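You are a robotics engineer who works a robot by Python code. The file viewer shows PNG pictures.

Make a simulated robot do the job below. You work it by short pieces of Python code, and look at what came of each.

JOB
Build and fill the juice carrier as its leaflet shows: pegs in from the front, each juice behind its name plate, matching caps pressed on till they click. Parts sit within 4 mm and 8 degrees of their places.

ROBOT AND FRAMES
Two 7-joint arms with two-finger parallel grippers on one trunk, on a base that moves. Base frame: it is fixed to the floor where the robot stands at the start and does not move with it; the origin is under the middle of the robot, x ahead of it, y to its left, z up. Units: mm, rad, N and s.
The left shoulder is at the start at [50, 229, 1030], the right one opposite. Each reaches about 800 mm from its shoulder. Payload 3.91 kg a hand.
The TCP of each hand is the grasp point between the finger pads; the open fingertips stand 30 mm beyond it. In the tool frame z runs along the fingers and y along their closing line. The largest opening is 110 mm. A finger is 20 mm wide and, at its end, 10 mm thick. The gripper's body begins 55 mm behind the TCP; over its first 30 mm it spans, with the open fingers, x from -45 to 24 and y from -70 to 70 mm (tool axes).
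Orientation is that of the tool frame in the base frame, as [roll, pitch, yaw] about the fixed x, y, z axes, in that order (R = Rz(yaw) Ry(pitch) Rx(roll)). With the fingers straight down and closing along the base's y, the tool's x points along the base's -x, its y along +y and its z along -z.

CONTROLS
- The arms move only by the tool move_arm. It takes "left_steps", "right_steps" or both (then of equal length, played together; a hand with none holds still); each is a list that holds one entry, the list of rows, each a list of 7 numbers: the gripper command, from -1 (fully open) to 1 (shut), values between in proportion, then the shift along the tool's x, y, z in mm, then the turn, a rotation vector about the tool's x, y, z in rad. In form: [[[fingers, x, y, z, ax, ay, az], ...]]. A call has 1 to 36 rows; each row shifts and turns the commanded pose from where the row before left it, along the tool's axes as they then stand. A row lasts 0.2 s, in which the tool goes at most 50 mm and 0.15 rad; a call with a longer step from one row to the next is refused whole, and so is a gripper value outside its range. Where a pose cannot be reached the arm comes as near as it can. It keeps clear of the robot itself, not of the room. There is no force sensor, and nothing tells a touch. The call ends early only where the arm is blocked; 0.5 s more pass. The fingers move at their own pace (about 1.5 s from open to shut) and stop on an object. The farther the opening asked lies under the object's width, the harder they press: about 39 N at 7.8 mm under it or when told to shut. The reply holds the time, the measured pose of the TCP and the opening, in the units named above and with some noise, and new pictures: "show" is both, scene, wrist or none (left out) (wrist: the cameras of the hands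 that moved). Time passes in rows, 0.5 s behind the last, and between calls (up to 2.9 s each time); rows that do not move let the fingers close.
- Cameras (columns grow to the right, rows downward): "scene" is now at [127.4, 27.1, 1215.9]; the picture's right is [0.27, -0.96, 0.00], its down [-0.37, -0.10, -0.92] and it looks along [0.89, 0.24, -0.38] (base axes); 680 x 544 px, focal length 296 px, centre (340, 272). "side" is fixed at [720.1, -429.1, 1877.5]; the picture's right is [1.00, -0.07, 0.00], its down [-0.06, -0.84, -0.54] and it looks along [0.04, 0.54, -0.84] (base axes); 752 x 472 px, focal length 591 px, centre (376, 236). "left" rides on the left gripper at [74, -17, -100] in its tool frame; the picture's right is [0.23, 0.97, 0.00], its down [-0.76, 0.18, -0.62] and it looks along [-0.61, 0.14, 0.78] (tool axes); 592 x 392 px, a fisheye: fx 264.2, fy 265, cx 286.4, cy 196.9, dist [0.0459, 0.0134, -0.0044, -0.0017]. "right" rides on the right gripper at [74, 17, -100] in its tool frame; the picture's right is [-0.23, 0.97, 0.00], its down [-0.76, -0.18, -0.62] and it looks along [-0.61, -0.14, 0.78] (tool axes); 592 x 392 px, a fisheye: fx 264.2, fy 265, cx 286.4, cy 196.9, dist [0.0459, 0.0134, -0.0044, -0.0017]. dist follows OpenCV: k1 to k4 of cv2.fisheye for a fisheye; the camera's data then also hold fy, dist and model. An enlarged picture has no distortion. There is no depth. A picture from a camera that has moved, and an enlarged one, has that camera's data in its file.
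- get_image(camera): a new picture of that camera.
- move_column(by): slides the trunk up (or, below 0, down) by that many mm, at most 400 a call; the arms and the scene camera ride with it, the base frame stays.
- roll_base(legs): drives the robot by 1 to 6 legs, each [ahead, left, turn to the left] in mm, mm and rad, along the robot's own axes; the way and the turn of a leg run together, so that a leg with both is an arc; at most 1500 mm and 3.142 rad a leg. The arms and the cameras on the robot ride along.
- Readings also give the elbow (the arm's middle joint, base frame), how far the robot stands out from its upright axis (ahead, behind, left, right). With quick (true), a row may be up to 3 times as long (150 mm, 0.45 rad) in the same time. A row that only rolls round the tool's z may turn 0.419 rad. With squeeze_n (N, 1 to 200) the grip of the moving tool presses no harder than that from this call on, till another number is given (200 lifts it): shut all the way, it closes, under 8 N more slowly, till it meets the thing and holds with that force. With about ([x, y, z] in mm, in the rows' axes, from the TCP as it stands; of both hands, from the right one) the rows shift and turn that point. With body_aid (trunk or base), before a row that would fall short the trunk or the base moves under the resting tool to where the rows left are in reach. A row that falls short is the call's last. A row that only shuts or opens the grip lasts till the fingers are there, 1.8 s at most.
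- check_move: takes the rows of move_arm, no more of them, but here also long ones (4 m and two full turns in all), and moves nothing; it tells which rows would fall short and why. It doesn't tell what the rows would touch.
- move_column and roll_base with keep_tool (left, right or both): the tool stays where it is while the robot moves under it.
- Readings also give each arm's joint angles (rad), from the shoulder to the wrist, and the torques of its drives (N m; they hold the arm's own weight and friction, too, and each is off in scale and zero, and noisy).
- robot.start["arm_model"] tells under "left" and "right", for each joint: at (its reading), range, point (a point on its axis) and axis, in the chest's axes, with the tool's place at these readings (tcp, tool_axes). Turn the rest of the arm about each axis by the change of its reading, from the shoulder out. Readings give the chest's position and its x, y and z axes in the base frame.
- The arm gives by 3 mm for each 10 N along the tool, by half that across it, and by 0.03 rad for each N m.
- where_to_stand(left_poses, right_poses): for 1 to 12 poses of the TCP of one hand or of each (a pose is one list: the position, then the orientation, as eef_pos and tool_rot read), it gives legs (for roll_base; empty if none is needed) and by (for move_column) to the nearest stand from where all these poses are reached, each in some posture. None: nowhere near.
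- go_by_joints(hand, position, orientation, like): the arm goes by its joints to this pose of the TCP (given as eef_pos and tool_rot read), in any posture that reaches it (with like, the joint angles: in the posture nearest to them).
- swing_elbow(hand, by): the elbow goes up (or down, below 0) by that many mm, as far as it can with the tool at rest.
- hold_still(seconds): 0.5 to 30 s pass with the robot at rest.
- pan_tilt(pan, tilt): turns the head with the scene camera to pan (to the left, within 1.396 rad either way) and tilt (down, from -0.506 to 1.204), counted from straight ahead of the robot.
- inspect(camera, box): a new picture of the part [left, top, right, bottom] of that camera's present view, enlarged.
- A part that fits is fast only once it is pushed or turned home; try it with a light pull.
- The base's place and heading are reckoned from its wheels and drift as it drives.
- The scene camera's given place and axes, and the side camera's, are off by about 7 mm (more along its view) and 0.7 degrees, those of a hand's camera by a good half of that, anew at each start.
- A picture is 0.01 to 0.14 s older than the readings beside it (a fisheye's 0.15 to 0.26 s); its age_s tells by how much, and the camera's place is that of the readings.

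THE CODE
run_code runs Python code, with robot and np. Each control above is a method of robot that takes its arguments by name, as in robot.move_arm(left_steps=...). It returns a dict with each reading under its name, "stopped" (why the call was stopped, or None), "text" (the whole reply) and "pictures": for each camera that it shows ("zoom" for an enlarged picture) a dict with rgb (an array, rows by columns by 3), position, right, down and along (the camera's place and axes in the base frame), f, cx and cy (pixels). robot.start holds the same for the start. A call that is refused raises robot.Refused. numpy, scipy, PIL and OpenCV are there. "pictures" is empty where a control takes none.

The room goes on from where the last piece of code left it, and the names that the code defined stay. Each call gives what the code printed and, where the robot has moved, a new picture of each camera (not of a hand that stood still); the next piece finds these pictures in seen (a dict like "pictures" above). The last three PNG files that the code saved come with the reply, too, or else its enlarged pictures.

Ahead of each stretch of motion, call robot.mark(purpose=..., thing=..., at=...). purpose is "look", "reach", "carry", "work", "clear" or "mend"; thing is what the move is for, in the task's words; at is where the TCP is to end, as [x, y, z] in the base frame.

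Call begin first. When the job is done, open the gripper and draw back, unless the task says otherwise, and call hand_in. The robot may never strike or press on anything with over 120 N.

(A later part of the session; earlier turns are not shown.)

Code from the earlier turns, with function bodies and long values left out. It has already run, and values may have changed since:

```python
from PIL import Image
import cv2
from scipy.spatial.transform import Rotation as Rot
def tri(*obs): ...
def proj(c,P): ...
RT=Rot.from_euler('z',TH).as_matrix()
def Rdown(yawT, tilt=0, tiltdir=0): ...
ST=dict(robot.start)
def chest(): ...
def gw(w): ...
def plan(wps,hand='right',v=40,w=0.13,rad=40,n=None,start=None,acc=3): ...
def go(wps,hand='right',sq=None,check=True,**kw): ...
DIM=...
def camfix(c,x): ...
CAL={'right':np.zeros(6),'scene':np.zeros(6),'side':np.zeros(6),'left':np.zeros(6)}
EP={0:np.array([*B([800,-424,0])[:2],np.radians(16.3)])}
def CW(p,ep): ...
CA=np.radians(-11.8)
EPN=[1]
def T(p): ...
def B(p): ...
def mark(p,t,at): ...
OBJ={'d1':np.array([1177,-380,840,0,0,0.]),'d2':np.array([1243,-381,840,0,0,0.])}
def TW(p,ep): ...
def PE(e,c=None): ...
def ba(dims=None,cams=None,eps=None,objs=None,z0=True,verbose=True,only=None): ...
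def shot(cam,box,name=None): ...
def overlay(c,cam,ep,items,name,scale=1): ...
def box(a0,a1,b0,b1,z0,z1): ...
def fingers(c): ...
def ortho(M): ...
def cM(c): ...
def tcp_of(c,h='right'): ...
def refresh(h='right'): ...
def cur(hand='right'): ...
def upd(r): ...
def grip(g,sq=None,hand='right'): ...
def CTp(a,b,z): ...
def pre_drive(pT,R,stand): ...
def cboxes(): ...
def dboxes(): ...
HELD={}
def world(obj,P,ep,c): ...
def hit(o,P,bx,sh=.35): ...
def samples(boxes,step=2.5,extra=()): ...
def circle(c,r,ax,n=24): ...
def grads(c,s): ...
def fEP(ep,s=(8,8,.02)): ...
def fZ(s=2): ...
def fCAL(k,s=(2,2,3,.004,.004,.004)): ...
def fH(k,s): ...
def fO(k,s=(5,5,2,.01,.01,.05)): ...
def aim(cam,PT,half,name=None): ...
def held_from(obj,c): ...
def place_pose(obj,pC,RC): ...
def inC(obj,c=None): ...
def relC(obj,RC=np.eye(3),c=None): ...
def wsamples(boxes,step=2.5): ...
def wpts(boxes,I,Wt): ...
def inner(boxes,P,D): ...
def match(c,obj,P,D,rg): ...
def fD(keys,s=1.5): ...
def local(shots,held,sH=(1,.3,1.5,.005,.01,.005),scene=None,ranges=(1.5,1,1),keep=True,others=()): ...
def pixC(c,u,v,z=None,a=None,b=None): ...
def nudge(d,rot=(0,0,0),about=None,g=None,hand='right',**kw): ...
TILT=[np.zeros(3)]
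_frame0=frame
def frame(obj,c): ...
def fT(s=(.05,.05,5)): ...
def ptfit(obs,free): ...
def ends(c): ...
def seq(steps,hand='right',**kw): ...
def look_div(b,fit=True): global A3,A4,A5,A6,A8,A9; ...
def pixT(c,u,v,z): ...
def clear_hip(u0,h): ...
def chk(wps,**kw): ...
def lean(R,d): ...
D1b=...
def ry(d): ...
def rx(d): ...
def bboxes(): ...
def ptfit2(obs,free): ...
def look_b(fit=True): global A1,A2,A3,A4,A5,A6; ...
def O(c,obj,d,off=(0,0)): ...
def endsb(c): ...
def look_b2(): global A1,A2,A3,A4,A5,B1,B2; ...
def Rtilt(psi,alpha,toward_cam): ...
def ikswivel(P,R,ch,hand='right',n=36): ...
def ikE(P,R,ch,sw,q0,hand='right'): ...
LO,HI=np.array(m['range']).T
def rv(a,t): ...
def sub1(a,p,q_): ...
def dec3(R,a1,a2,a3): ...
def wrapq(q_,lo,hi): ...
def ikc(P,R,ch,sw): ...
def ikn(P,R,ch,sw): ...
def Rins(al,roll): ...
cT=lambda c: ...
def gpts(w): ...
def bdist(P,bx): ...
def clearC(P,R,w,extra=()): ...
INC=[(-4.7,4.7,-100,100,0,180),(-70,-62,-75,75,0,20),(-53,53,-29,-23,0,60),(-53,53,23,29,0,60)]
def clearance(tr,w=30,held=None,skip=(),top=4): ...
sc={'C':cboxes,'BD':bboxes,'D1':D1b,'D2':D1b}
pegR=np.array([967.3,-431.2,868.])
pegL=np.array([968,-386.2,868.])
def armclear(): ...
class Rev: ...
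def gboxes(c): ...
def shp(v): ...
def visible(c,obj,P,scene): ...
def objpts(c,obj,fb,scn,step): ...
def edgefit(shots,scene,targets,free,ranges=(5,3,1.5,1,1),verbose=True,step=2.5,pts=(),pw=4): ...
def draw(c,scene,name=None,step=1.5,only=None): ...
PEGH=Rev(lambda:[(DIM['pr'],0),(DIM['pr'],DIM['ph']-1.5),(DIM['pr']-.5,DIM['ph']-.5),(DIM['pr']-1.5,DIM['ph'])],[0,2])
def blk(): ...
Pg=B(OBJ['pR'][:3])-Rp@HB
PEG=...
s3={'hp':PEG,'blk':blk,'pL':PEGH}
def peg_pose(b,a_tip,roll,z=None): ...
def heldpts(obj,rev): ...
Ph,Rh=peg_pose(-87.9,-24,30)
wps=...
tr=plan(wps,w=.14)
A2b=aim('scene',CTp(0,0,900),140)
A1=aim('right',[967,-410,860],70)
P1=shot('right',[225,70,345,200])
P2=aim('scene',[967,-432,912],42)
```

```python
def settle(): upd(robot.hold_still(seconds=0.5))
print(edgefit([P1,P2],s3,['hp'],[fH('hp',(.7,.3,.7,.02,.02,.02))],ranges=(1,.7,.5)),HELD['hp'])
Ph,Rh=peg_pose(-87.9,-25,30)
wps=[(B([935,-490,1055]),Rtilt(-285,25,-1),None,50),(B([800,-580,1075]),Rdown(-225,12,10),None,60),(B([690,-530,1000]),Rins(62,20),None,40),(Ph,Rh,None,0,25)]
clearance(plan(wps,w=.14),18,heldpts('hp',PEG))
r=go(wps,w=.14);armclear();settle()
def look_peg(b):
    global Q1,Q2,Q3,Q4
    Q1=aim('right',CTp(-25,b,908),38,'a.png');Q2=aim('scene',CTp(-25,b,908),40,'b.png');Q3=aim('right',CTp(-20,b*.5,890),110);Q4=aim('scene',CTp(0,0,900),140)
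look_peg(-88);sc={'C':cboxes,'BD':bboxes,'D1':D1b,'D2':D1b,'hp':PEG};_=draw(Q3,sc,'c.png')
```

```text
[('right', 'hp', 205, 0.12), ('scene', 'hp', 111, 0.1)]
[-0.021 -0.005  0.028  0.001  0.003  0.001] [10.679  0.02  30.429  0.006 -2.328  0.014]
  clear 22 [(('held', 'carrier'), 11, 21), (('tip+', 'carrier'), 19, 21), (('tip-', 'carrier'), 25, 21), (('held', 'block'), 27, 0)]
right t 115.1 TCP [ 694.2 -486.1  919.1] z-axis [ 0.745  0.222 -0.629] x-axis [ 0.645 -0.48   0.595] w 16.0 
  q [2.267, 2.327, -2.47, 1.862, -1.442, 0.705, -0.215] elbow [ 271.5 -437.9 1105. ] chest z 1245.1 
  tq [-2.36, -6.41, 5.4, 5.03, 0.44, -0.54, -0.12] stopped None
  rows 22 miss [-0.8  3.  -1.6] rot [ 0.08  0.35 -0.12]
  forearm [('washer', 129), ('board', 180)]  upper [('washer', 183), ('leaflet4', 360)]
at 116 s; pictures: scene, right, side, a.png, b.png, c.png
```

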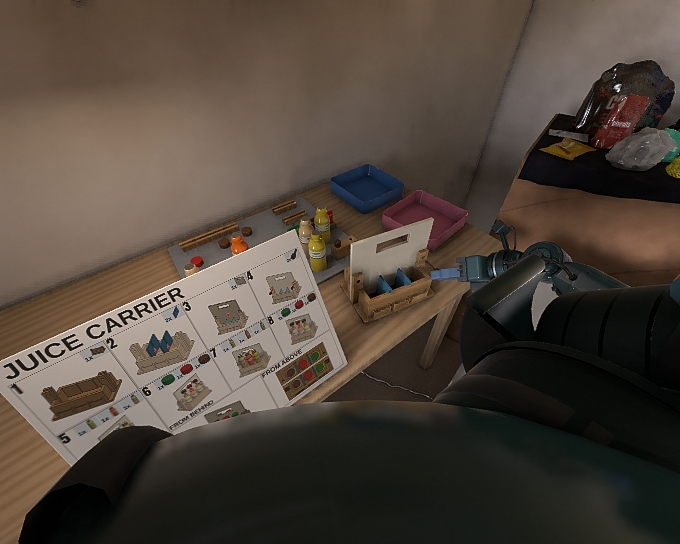

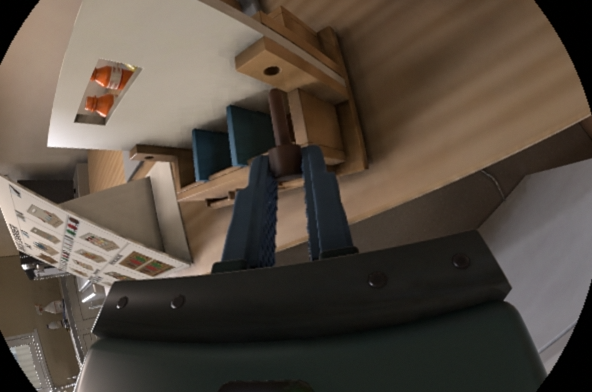

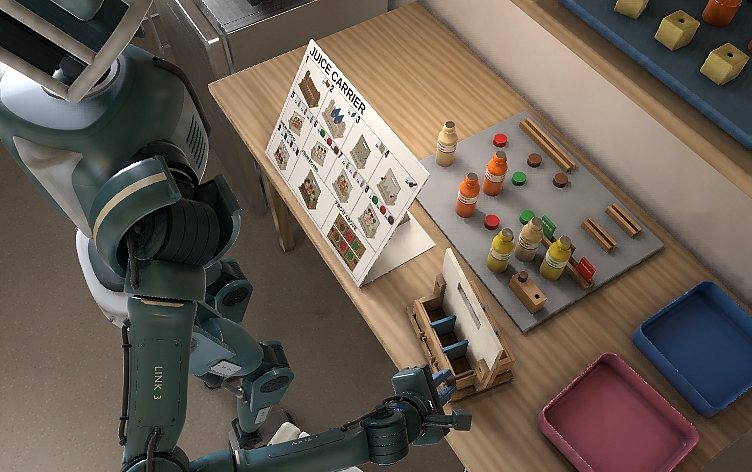

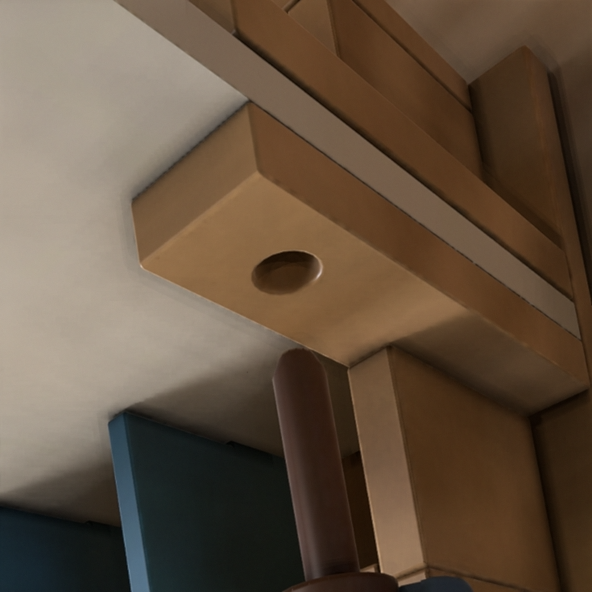

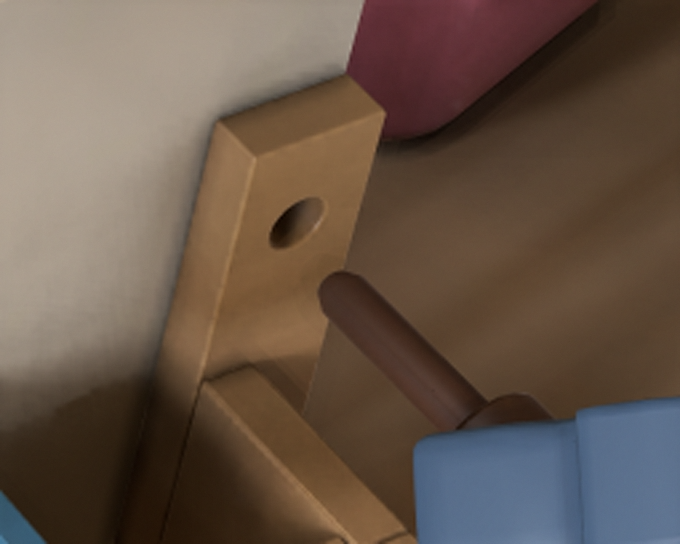

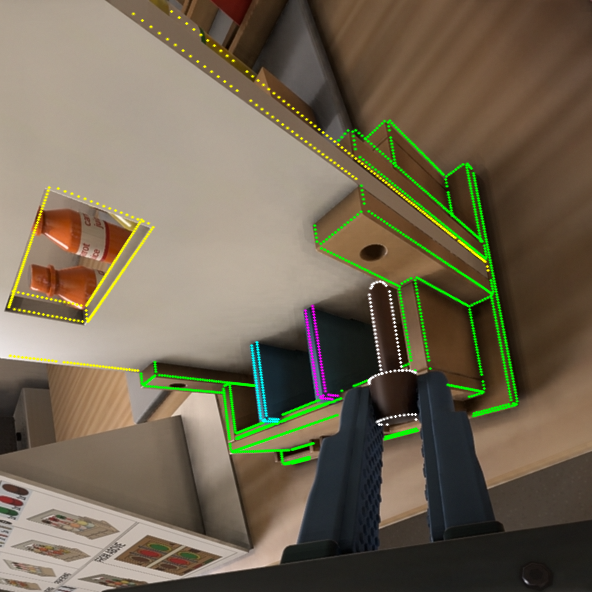

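```python
import inspect as _ins, types
names=[n for n,v in globals().items() if isinstance(v,types.FunctionType) and not n.startswith('_')]
print(PEG.prof(),PEGH.prof(),INC,sc)
```

```text
[(2.3733413459010957, -36.6884820342674), (3.8697146754640506, -34.164513726540356), (3.8697146754640506, 0), (8.849780692360534, 0.01), (8.849780692360534, 14.8), (8.349780692360534, 15.8), (7.349780692360534, 16.3)] [(8.849780692360534, 0), (8.849780692360534, 14.8), (8.349780692360534, 15.8), (7.349780692360534, 16.3)] [(-4.7, 4.7, -100, 100, 0, 180), (-70, -62, -75, 75, 0, 20), (-53, 53, -29, -23, 0, 60), (-53, 53, 23, 29, 0, 60)] {'C': <function cboxes at 0x7f638c56e5c0>, 'BD': <function bboxes at 0x7f638c5bbec0>, 'D1': <function D1b at 0x7f638c89d620>, 'D2': <function D1b at 0x7f638c89d620>, 'hp': <Rev object at 0x7f638c82ad50>}
at 116 s; pictures: none, as the robot has not moved
```

```python
import copy
SAVE=copy.deepcopy((EP,CAL,HELD,DIM))
def side_by(ims,name):
    h=max(i.shape[0] for i in ims);Image.fromarray(np.concatenate([np.pad(i,((0,h-i.shape[0]),(0,4),(0,0))) for i in ims],1)).save(name)
side_by([draw(Q1,sc,only=['C','hp']),draw(Q2,sc,only=['C','hp'])],'a.png')
side_by([Q1['rgb'],Q2['rgb']],'b.png')
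print(Q1['rgb'].shape,Q2['rgb'].shape)
relC('hp')
```

```text
(592, 592, 3) (544, 680, 3)
hp in carrier [-63.3  -85.14  76.15] rot deg [-109.97  -29.36  110.65]
at 116 s; pictures: a.png, b.png
```

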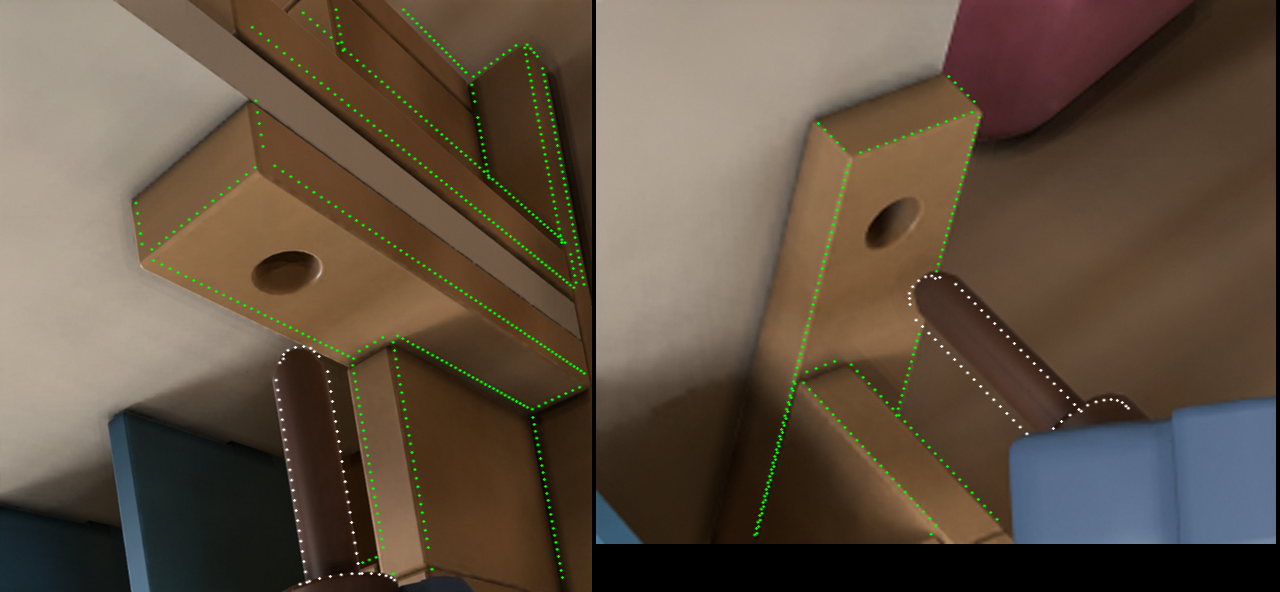

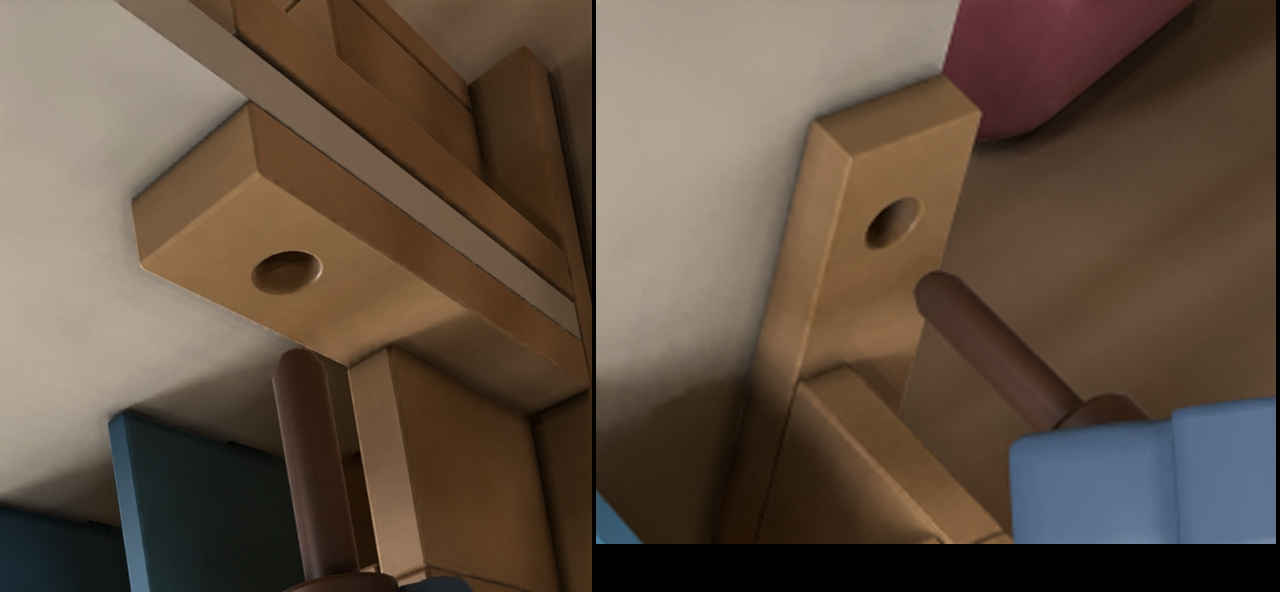

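```python
def holes(c,b,name=None):
    im=draw(c,sc,only=['C','hp']);cc=camfix(c,CAL[c['cam']]);ph=np.arange(24)*np.pi/12
    P=np.c_[-DIM['sp']+0*ph,b+4.9*np.cos(ph),DIM['zh']+4.9*np.sin(ph)]
    for u,v in proj(cc,world('C',P,c['ep'],c)): cv2.circle(im,(int(u*16),int(v*16)),13,(255,255,0),-1,cv2.LINE_AA,4)
    return im
def peg_rel(b):
    c=Q1;R,t=frame('hp',c);Rc,tc=frame('C',c);tip=(t+R@[0,0,-DIM['pinl']]-tc)@Rc;ax=-(Rc.T@R[:,2])
    print('tip',np.round(tip,2),'err b,z',np.round([tip[1]-b,tip[2]-DIM['zh']],2),'axis deg (b,z)',np.round(np.degrees(ax[1:]),2));return tip,ax
pts=[(Q1,'C','(-sp,-bh,zh)',np.array([287,272.5])),(Q2,'C','(-sp,-bh,zh)',np.array([298,222.5]))]*3
d=edgefit([Q1,Q2,Q3,Q4],sc,['C','hp'],[fEP(11,(3,3,.01)),fT((.006,.006,2)),fCAL('scene',(2,2,2,.003,.003,.003)),fH('hp',(.7,.5,.7,.01,.015,.01))],ranges=(1.5,1,.7,.7),pts=pts)
print(np.round(d,3));peg_rel(-87.9)
side_by([holes(Q1,-DIM['bh']),holes(Q2,-DIM['bh'])],'a.png')
```

```text
[('right', 'C', 265, 0.21), ('right', 'hp', 151, 0.19), ('scene', 'C', 101, 0.24), ('scene', 'hp', 139, 0.07), ('right', 'C', 675, 0.26), ('right', 'hp', 209, 0.23), ('scene', 'C', 838, 0.22), ('scene', 'hp', 139, 0.1)]
[-1.28   0.635 -0.001  0.002  0.001  0.446  0.233  0.638  1.187 -0.    -0.001  0.     0.051  0.049 -0.34   0.001 -0.002  0.001]
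tip [-25.76 -86.21  75.77] err b,z [ 1.69 -2.08] axis deg (b,z) [-0.09 -0.45]
at 116 s; pictures: a.png
```

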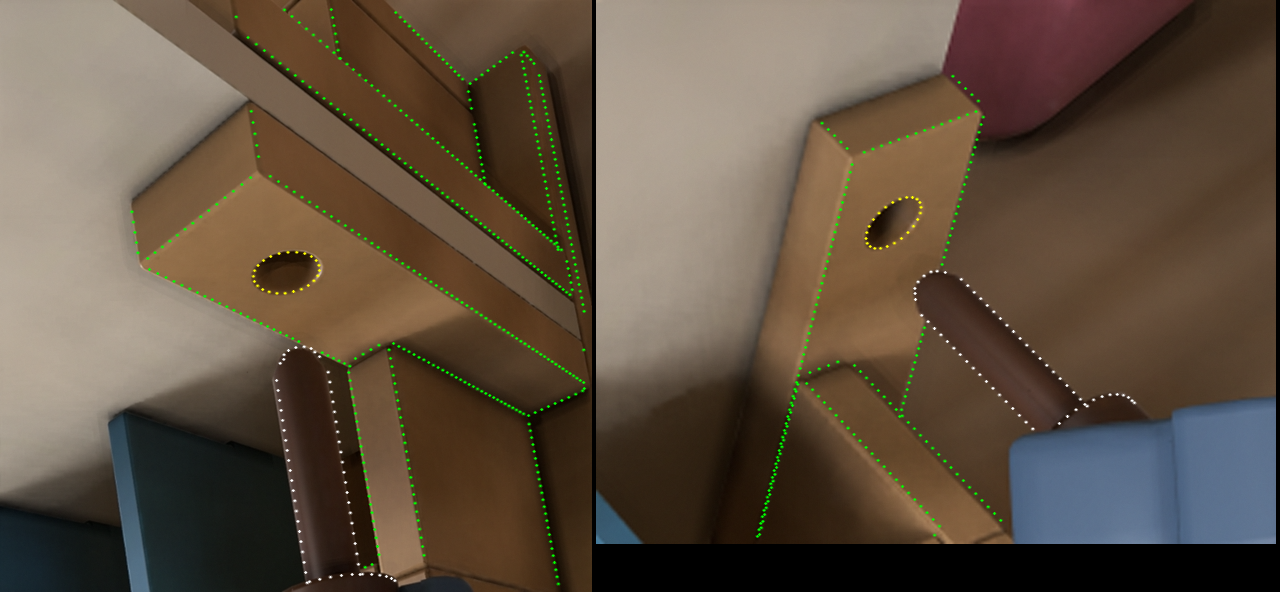

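```python
TILT[0]=np.zeros(3)
mark('work','right peg',CTp(-62,-100,918))
seq([((6,-1.7,2.0),(0,0,0),None),((11,0,0),(0,0,0),None)],v=5)
settle();look_peg(-87.9)
def fit_peg(b):
    d=edgefit([Q1,Q2,Q3,Q4],sc,['C','hp'],[fEP(EPN[0],(2,2,.01)),fT((.006,.006,2)),fCAL('scene',(2,2,2,.003,.003,.003)),fH('hp',(.7,.5,.7,.01,.015,.01))],ranges=(1.5,1,.7,.7))
    print(np.round(d,3));r=peg_rel(b);side_by([holes(Q1,b),holes(Q2,b)],'a.png');side_by([Q1['rgb'],Q2['rgb']],'b.png');TILT[0]=np.zeros(3);return r
fit_peg(-87.9)
```

```text
right t 117.1 TCP [ 711.4 -494.5  922.2] z-axis [ 0.744  0.222 -0.63 ] x-axis [ 0.646 -0.48   0.594] w 16.0 
  q [2.323, 2.286, -2.503, 1.824, -1.452, 0.709, -0.187] elbow [ 286.7 -447.7 1100.6] chest z 1245.3 
  tq [-0.65, -7.77, 5.26, 4.31, 0.34, -0.66, -0.07] stopped None
  rows 6 miss [ 0.2 -2.2  1.1] rot [-0.01  0.03 -0.02]
   [('right', 'C', 191, 0.15), ('right', 'hp', 176, 0.14), ('scene', 'C', 108, 0.21), ('scene', 'hp', 50, 0.18), ('right', 'C', 628, 0.28), ('right', 'hp', 175, 0.2), ('scene', 'C', 827, 0.2), ('scene', 'hp', 67, 0.34)]
[ 0.581 -1.68   0.001 -0.     0.002  0.968  0.678 -0.007 -0.273  0.001  0.001 -0.001  0.517 -0.176 -0.801 -0.002  0.011 -0.004]
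tip [ -8.58 -88.9   79.48] err b,z [-1.    1.63] axis deg (b,z) [-0.3   0.25]
at 118 s; pictures: scene, right, side, a.png, b.png
```

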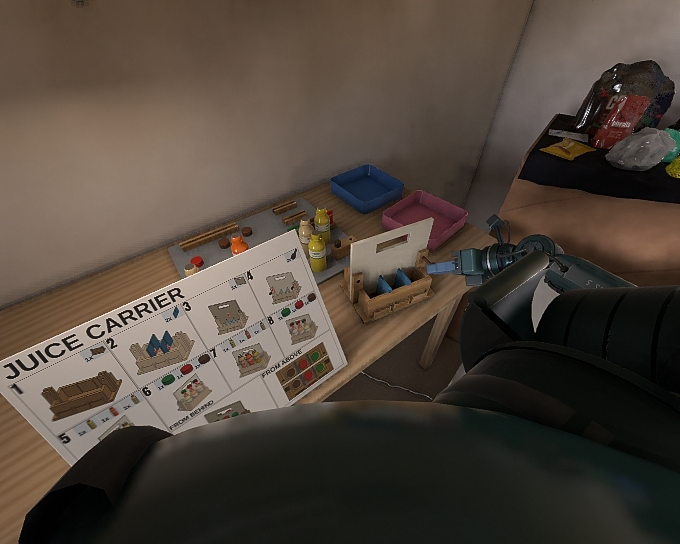

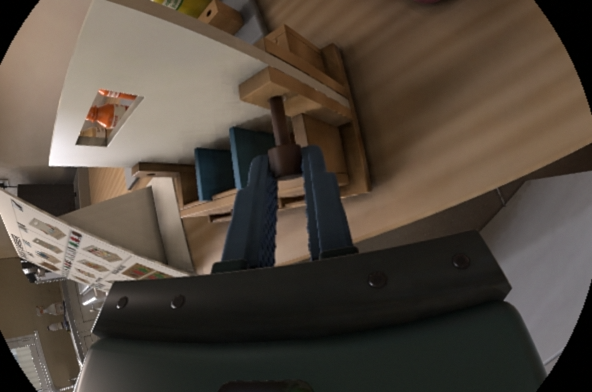

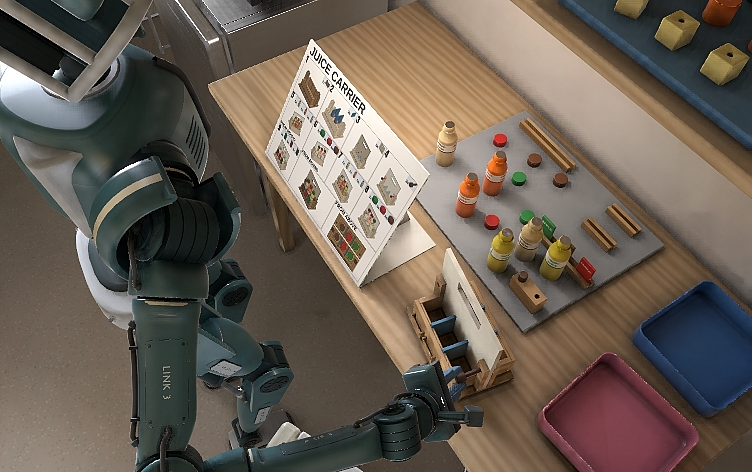

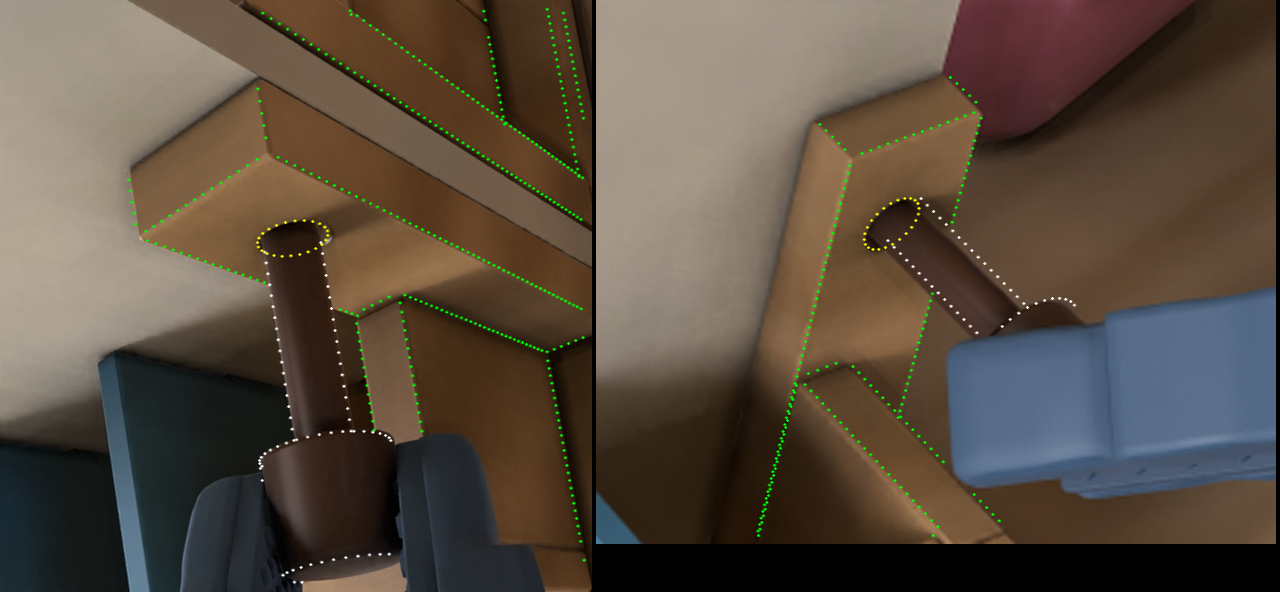

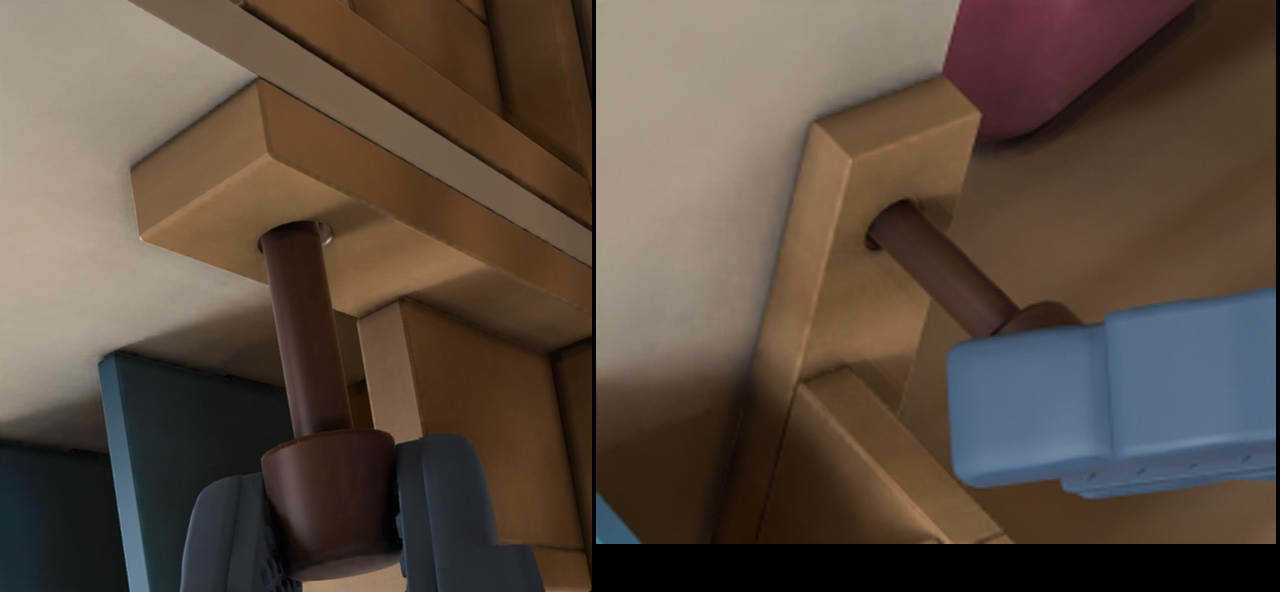

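```python
HELD['hp']=SAVE[2]['hp']+[.05,.05,-.34,0,0,0]
def fit_peg(b,ranges=(3,2,1,.7,.7)):
    d=edgefit([Q1,Q2,Q3,Q4],sc,['C','hp'],[fEP(EPN[0],(3,3,.01)),fT((.006,.006,3)),fCAL('scene',(3,3,3,.003,.003,.003)),fH('hp',(.15,.15,.15,.003,.005,.003))],ranges=ranges)
    print(np.round(d,3));r=peg_rel(b);side_by([holes(Q1,b),holes(Q2,b)],'a.png');TILT[0]=np.zeros(3);return r
fit_peg(-87.9)
```

```text
[('right', 'C', 194, 0.14), ('right', 'hp', 174, 0.23), ('scene', 'C', 108, 0.23), ('scene', 'hp', 99, 0.07), ('right', 'C', 629, 0.26), ('right', 'hp', 172, 0.28), ('scene', 'C', 827, 0.2), ('scene', 'hp', 99, 0.06)]
[-0.025 -0.207 -0.001 -0.001  0.001  1.153  0.114  0.692 -0.262  0.001  0.     0.001  0.059 -0.157 -0.045 -0.     0.001 -0.001]
tip [ -8.21 -88.22  78.2 ] err b,z [-0.32  0.35] axis deg (b,z) [-0.11 -0.28]
at 118 s; pictures: a.png
```

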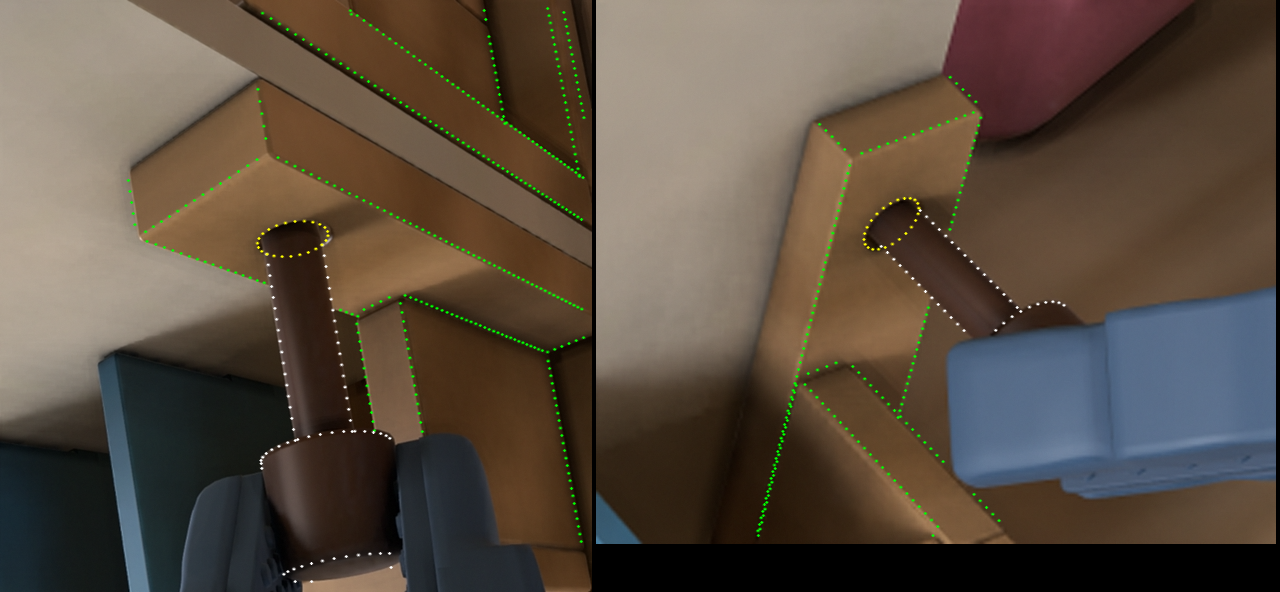

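```python
def shift_px(c0,c1,box):
    x0,y0,x1,y1=box;t=cv2.cvtColor(c0['rgb'][y0:y1,x0:x1],cv2.COLOR_RGB2GRAY);im=cv2.cvtColor(c1['rgb'],cv2.COLOR_RGB2GRAY)
    m=cv2.matchTemplate(im,t,cv2.TM_CCOEFF_NORMED);_,s,_,l=cv2.minMaxLoc(m);return np.array(l)-[x0,y0],round(s,3)
REF=Q2
nudge((14,.3,-.3),v=5)
c=shot('scene',REF['box']);s,q_=shift_px(REF,c,(200,60,345,175));print(s,q_)
if np.abs(s).max()<=4:
    nudge((13,0,0),v=5);c=shot('scene',REF['box']);print(shift_px(REF,c,(200,60,345,175)))
settle();look_peg(-87.9);side_by([Q1['rgb'],Q2['rgb']],'b.png');fit_peg(-87.9)
```

```text
right t 118.9 TCP [ 725.8 -494.2  922.6] z-axis [ 0.745  0.222 -0.63 ] x-axis [ 0.646 -0.48   0.594] w 16.0 
  q [2.365, 2.244, -2.545, 1.789, -1.447, 0.695, -0.173] elbow [ 301.5 -453.6 1100.1] chest z 1245.3 
  tq [-0.23, -8.25, 5.12, 3.85, 0.47, -0.64, -0.14] stopped None
  rows 5 miss [0.3 1.  0.5] rot [ 0.02 -0.02  0.01]
[0 0] 0.982
right t 120.1 TCP [ 738.9 -496.8  921.4] z-axis [ 0.745  0.221 -0.63 ] x-axis [ 0.645 -0.48   0.594] w 16.0 
  q [2.524, 2.323, -2.559, 1.758, -1.567, 0.824, -0.145] elbow [ 318.6 -437.8 1068.3] chest z 1244.2 
  tq [-0.08, -8.42, 5.43, 4.83, 0.34, -0.66, -0.14] stopped None
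  rows 5 miss [ 0.3  0.1 -1.2] rot [ 0.    0.01 -0.05]
(array([-1,  0]), 0.916)
   [('right', 'C', 279, 0.16), ('right', 'hp', 86, 0.21), ('scene', 'C', 96, 0.22), ('scene', 'hp', 17, 0.28), ('right', 'C', 649, 0.32), ('right', 'hp', 86, 0.25), ('scene', 'C', 823, 0.22), ('scene', 'hp', 17, 0.52)]
[-0.191  0.675 -0.001  0.001 -0.001  1.197 -0.259  0.897 -0.786  0.001 -0.     0.002  0.016  0.016 -0.011 -0.     0.    -0.   ]
tip [ 20.1  -88.4   78.01] err b,z [-0.5   0.17] axis deg (b,z) [-0.1  -0.49]
at 121 s; pictures: scene, right, side, b.png, a.png
```

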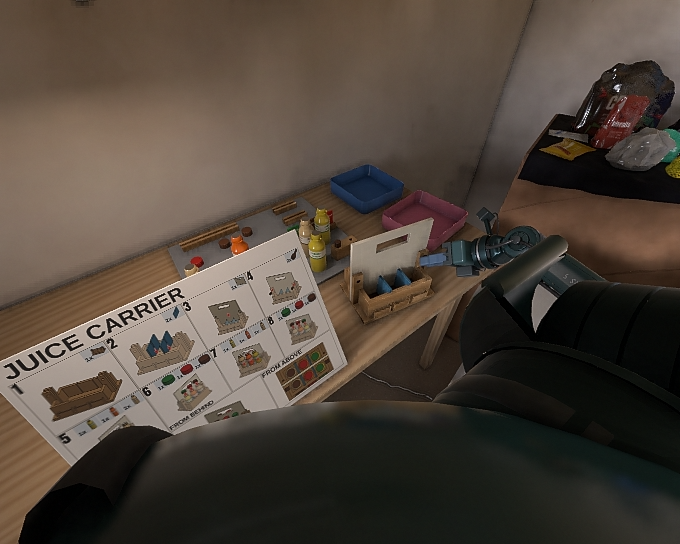

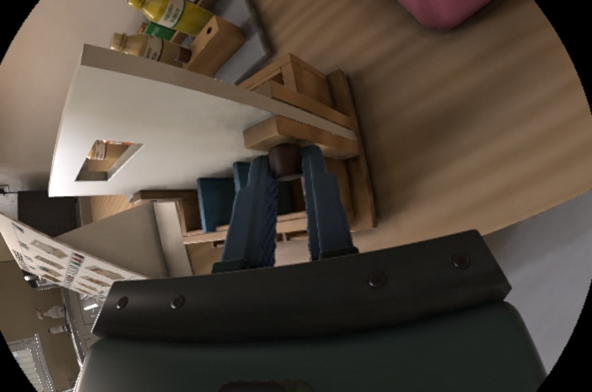

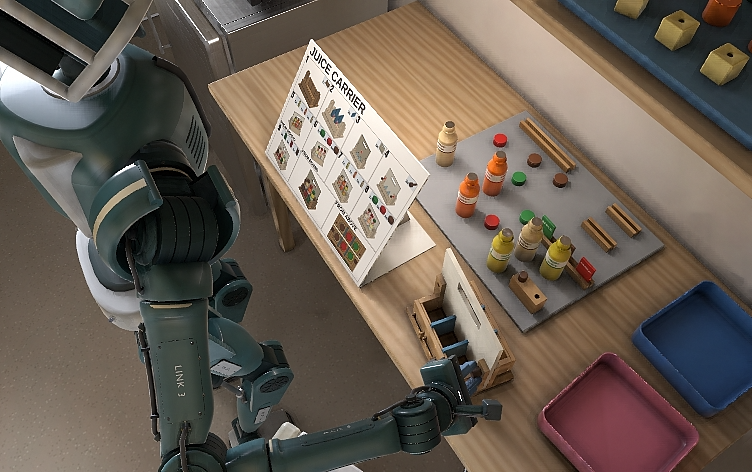

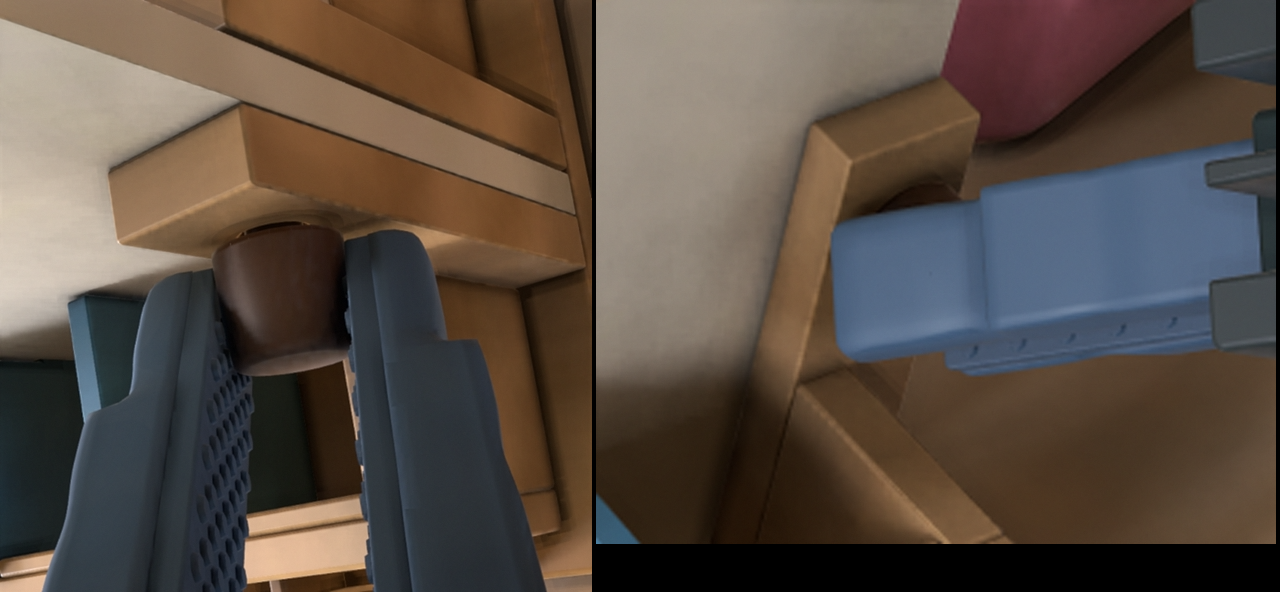

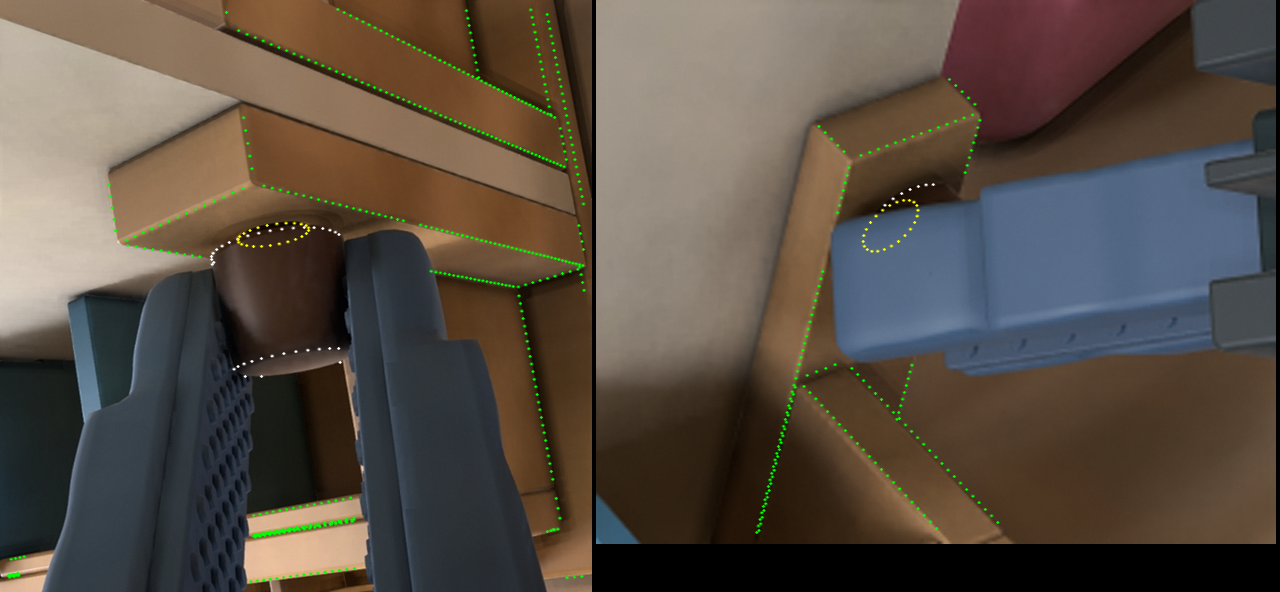

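```python
REF=Q2;W0=Q4
nudge((3.4,.3,0),v=2)
settle();look_peg(-87.9);side_by([Q1['rgb'],Q2['rgb']],'b.png');print(shift_px(REF,shot('scene',REF['box']),(200,60,345,175)));fit_peg(-87.9)
```

```text
right t 121.5 TCP [ 741.9 -498.5  922.1] z-axis [ 0.743  0.222 -0.631] x-axis [ 0.647 -0.478  0.594] w 16.0 
  q [2.567, 2.347, -2.559, 1.747, -1.599, 0.862, -0.143] elbow [ 318.7 -432.8 1061.8] chest z 1244.6 
  tq [1.25, -8.92, 5.32, 5.0, 0.41, -0.97, -0.18] stopped None
  rows 3 miss [-0.8  0.5 -0. ] rot [-0.03 -0.05  0.1 ]
(array([-5, -5]), 0.991)
   [('right', 'C', 259, 0.14), ('right', 'hp', 39, 0.14), ('scene', 'C', 94, 0.22), ('right', 'C', 640, 0.32), ('right', 'hp', 39, 0.14), ('scene', 'C', 819, 0.21)]
[-0.308  0.447  0.008 -0.    -0.002  1.298 -0.436  1.267 -1.223  0.001  0.    -0.    -0.046 -0.002 -0.03  -0.     0.001 -0.   ]
tip [ 22.17 -88.43  77.95] err b,z [-0.53  0.11] axis deg (b,z) [-0.51 -0.4 ]
at 122 s; pictures: scene, side, b.png, a.png
```

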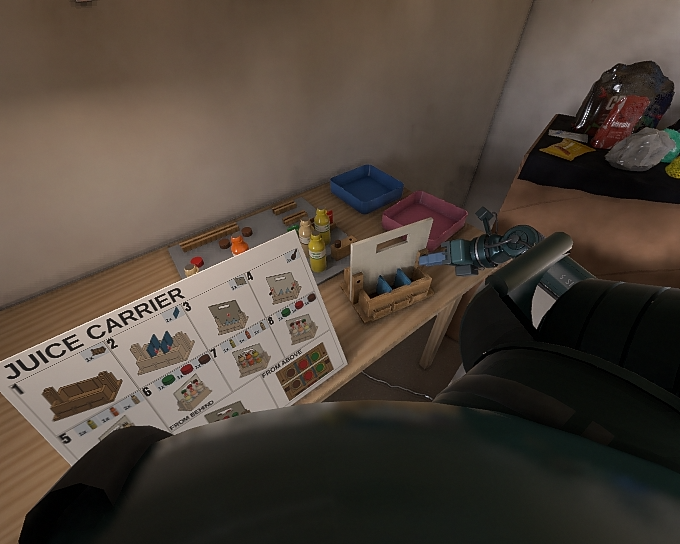

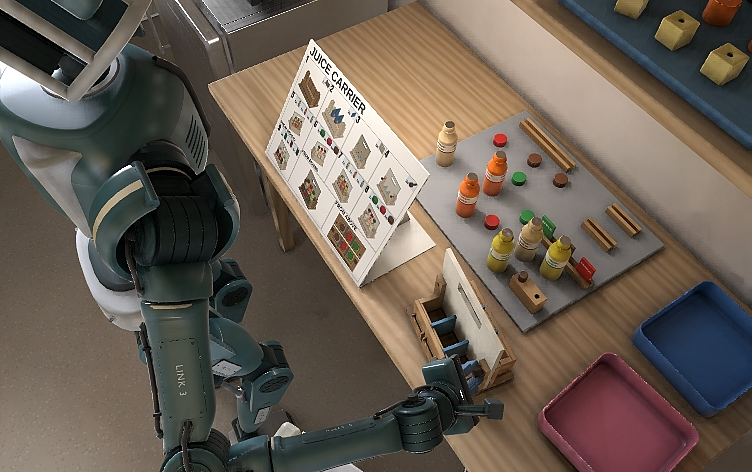

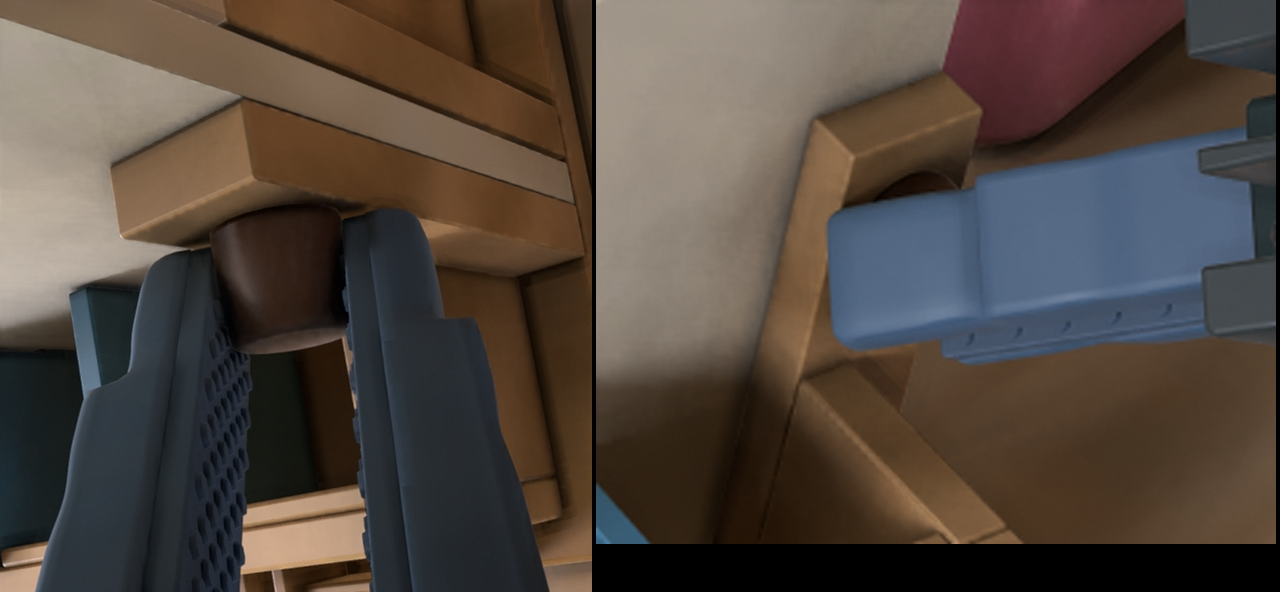

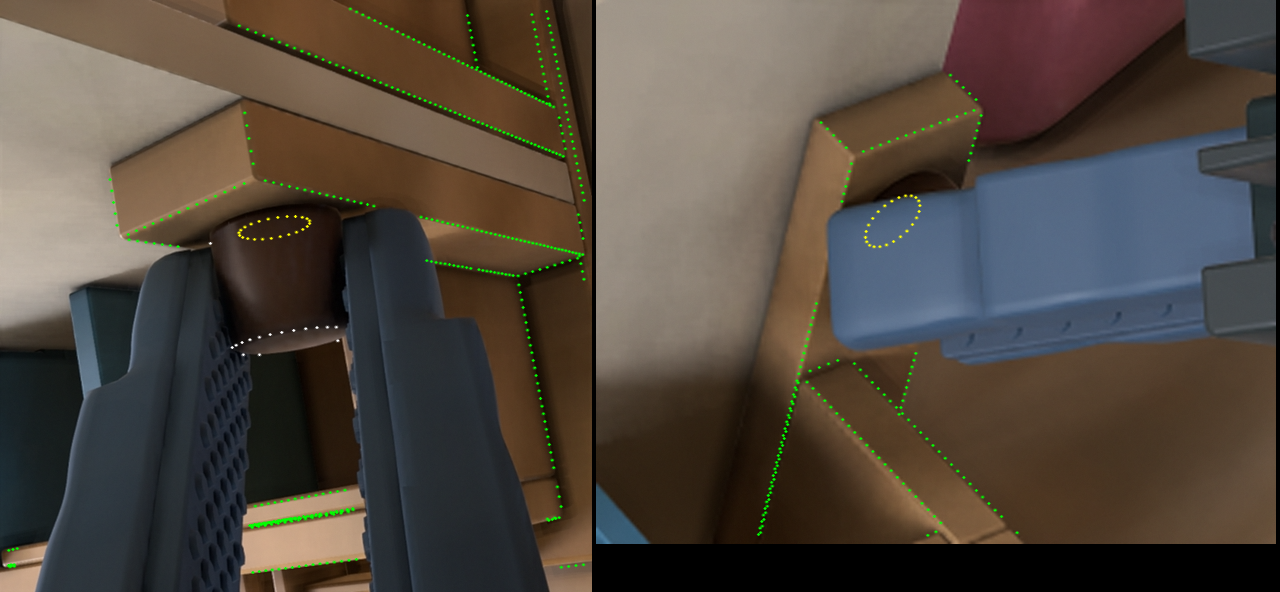

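```python
Rp=Rtilt(55,45,-1);HB=np.array([12.6,0,31]);PL=B(OBJ['pL'][:3]) 
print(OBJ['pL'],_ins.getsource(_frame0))
P,R=cur();print('rel rot',np.degrees(Rot.from_matrix(R.T@Rp).as_rotvec()))
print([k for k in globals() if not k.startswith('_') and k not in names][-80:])
try:
    for x in wps: print(T(x[0]),np.round(RT.T@x[1][:,2],2),np.round(RT.T@x[1][:,0],2),x[2:])
except Exception as e: print(e)
ch=chest()
for sw in range(-150,151,15):
    o=ikn(PL-Rp@HB,Rp,ch,sw)
    if o: print(sw,np.round(o[0],2),T(o[1]),round(o[2],2))
print(LO,HI)
```

```text
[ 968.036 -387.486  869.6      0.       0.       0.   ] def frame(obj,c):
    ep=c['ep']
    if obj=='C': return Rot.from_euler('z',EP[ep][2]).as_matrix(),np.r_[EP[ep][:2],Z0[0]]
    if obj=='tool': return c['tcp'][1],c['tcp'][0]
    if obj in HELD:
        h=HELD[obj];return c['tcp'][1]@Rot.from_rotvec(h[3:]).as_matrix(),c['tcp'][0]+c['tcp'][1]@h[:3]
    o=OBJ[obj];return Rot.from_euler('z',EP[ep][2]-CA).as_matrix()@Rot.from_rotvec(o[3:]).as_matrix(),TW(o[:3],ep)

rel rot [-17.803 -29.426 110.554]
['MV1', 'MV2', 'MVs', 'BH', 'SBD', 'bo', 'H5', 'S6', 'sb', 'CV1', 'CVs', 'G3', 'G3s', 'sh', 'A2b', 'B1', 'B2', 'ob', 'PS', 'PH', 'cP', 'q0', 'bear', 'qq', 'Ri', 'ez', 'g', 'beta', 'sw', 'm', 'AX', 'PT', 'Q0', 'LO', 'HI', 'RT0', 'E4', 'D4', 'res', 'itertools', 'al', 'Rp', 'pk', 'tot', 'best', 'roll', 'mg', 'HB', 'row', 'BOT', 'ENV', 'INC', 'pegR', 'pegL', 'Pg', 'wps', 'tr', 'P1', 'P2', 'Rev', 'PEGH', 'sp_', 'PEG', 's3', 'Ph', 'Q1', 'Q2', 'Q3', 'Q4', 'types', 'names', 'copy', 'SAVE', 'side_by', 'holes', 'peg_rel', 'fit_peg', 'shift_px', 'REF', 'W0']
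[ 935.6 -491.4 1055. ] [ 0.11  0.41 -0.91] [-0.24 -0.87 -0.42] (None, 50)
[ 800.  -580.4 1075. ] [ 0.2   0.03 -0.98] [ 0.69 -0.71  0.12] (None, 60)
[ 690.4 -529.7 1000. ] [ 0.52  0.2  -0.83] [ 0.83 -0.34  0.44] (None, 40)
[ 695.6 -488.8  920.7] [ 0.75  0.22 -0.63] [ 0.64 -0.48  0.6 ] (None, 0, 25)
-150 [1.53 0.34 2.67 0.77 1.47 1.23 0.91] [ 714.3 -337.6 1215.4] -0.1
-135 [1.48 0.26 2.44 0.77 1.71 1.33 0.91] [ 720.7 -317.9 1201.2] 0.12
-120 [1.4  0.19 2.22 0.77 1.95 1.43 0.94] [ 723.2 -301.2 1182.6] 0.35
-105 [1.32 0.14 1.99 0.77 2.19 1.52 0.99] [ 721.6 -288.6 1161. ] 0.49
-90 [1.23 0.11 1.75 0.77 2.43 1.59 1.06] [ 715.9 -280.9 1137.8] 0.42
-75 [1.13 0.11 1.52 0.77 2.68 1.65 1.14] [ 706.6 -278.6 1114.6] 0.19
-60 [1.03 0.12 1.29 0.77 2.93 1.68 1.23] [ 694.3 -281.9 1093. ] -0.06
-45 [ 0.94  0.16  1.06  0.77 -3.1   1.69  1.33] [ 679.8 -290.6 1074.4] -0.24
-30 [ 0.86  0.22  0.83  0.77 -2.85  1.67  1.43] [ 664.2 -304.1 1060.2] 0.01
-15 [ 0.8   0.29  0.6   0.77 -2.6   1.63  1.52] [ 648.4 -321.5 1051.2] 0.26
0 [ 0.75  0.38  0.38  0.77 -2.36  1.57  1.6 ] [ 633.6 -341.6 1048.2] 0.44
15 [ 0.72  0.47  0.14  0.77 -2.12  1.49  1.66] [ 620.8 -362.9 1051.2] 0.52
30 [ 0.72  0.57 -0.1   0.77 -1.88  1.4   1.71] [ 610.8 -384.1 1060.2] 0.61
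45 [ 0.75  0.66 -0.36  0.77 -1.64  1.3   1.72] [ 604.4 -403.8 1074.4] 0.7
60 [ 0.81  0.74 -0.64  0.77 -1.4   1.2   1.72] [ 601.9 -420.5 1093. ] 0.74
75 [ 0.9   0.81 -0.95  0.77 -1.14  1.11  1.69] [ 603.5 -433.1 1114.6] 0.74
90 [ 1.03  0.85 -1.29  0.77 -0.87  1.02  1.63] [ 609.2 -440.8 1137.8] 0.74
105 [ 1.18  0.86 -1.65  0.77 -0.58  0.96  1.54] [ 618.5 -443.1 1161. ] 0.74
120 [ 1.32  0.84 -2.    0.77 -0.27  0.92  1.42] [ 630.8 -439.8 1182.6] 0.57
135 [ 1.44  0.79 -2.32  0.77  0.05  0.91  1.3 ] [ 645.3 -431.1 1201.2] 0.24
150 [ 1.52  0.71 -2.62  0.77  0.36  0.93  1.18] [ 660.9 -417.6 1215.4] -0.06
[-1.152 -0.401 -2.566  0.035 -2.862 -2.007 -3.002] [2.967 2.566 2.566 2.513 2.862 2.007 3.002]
at 122 s; pictures: none, as the robot has not moved
```

```python
W_old=wps;print(pegR,pegL,T(Pg))
P,R=cur();A=RT@np.array([np.cos(CA),np.sin(CA),0]);Pg=PL-Rp@HB;print(T(Pg))
wps=[(P-1*A,R,gw(27),0,4),(P-24*A+[0,0,6],R,None,15,25),(W_old[2][0]+[0,0,5],W_old[2][1],gw(32),40),(W_old[1][0],W_old[1][1],None,60),(B([935,-470,1050]),W_old[0][1],None,50),(Pg+[0,0,75],Rp,None,25),(Pg+[0,0,22],Rp,None,0,25)]
tr=plan(wps);clearance(tr[6:],32,skip=(),top=8);print(chk(wps))
```

```text
[ 967.3 -431.2  868. ] [ 968.  -386.2  868. ] [ 958.1 -443.3  900.4]
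[ 960.6 -398.1  900.4]
  clear 20 [(('tip+', 'apple1'), 18, 18), (('tip-', 'carrier'), 23, 0), (('tip+', 'apple1n'), 24, 17), (('fing+', 'apple1'), 26, 19), (('tip+', 'block'), 26, 19), (('tip-', 'block'), 26, 19), (('tip-', 'apple2'), 28, 18), (('fing-', 'apple2'), 31, 19)]
every row is in reach
at 122 s; pictures: scene, side
```

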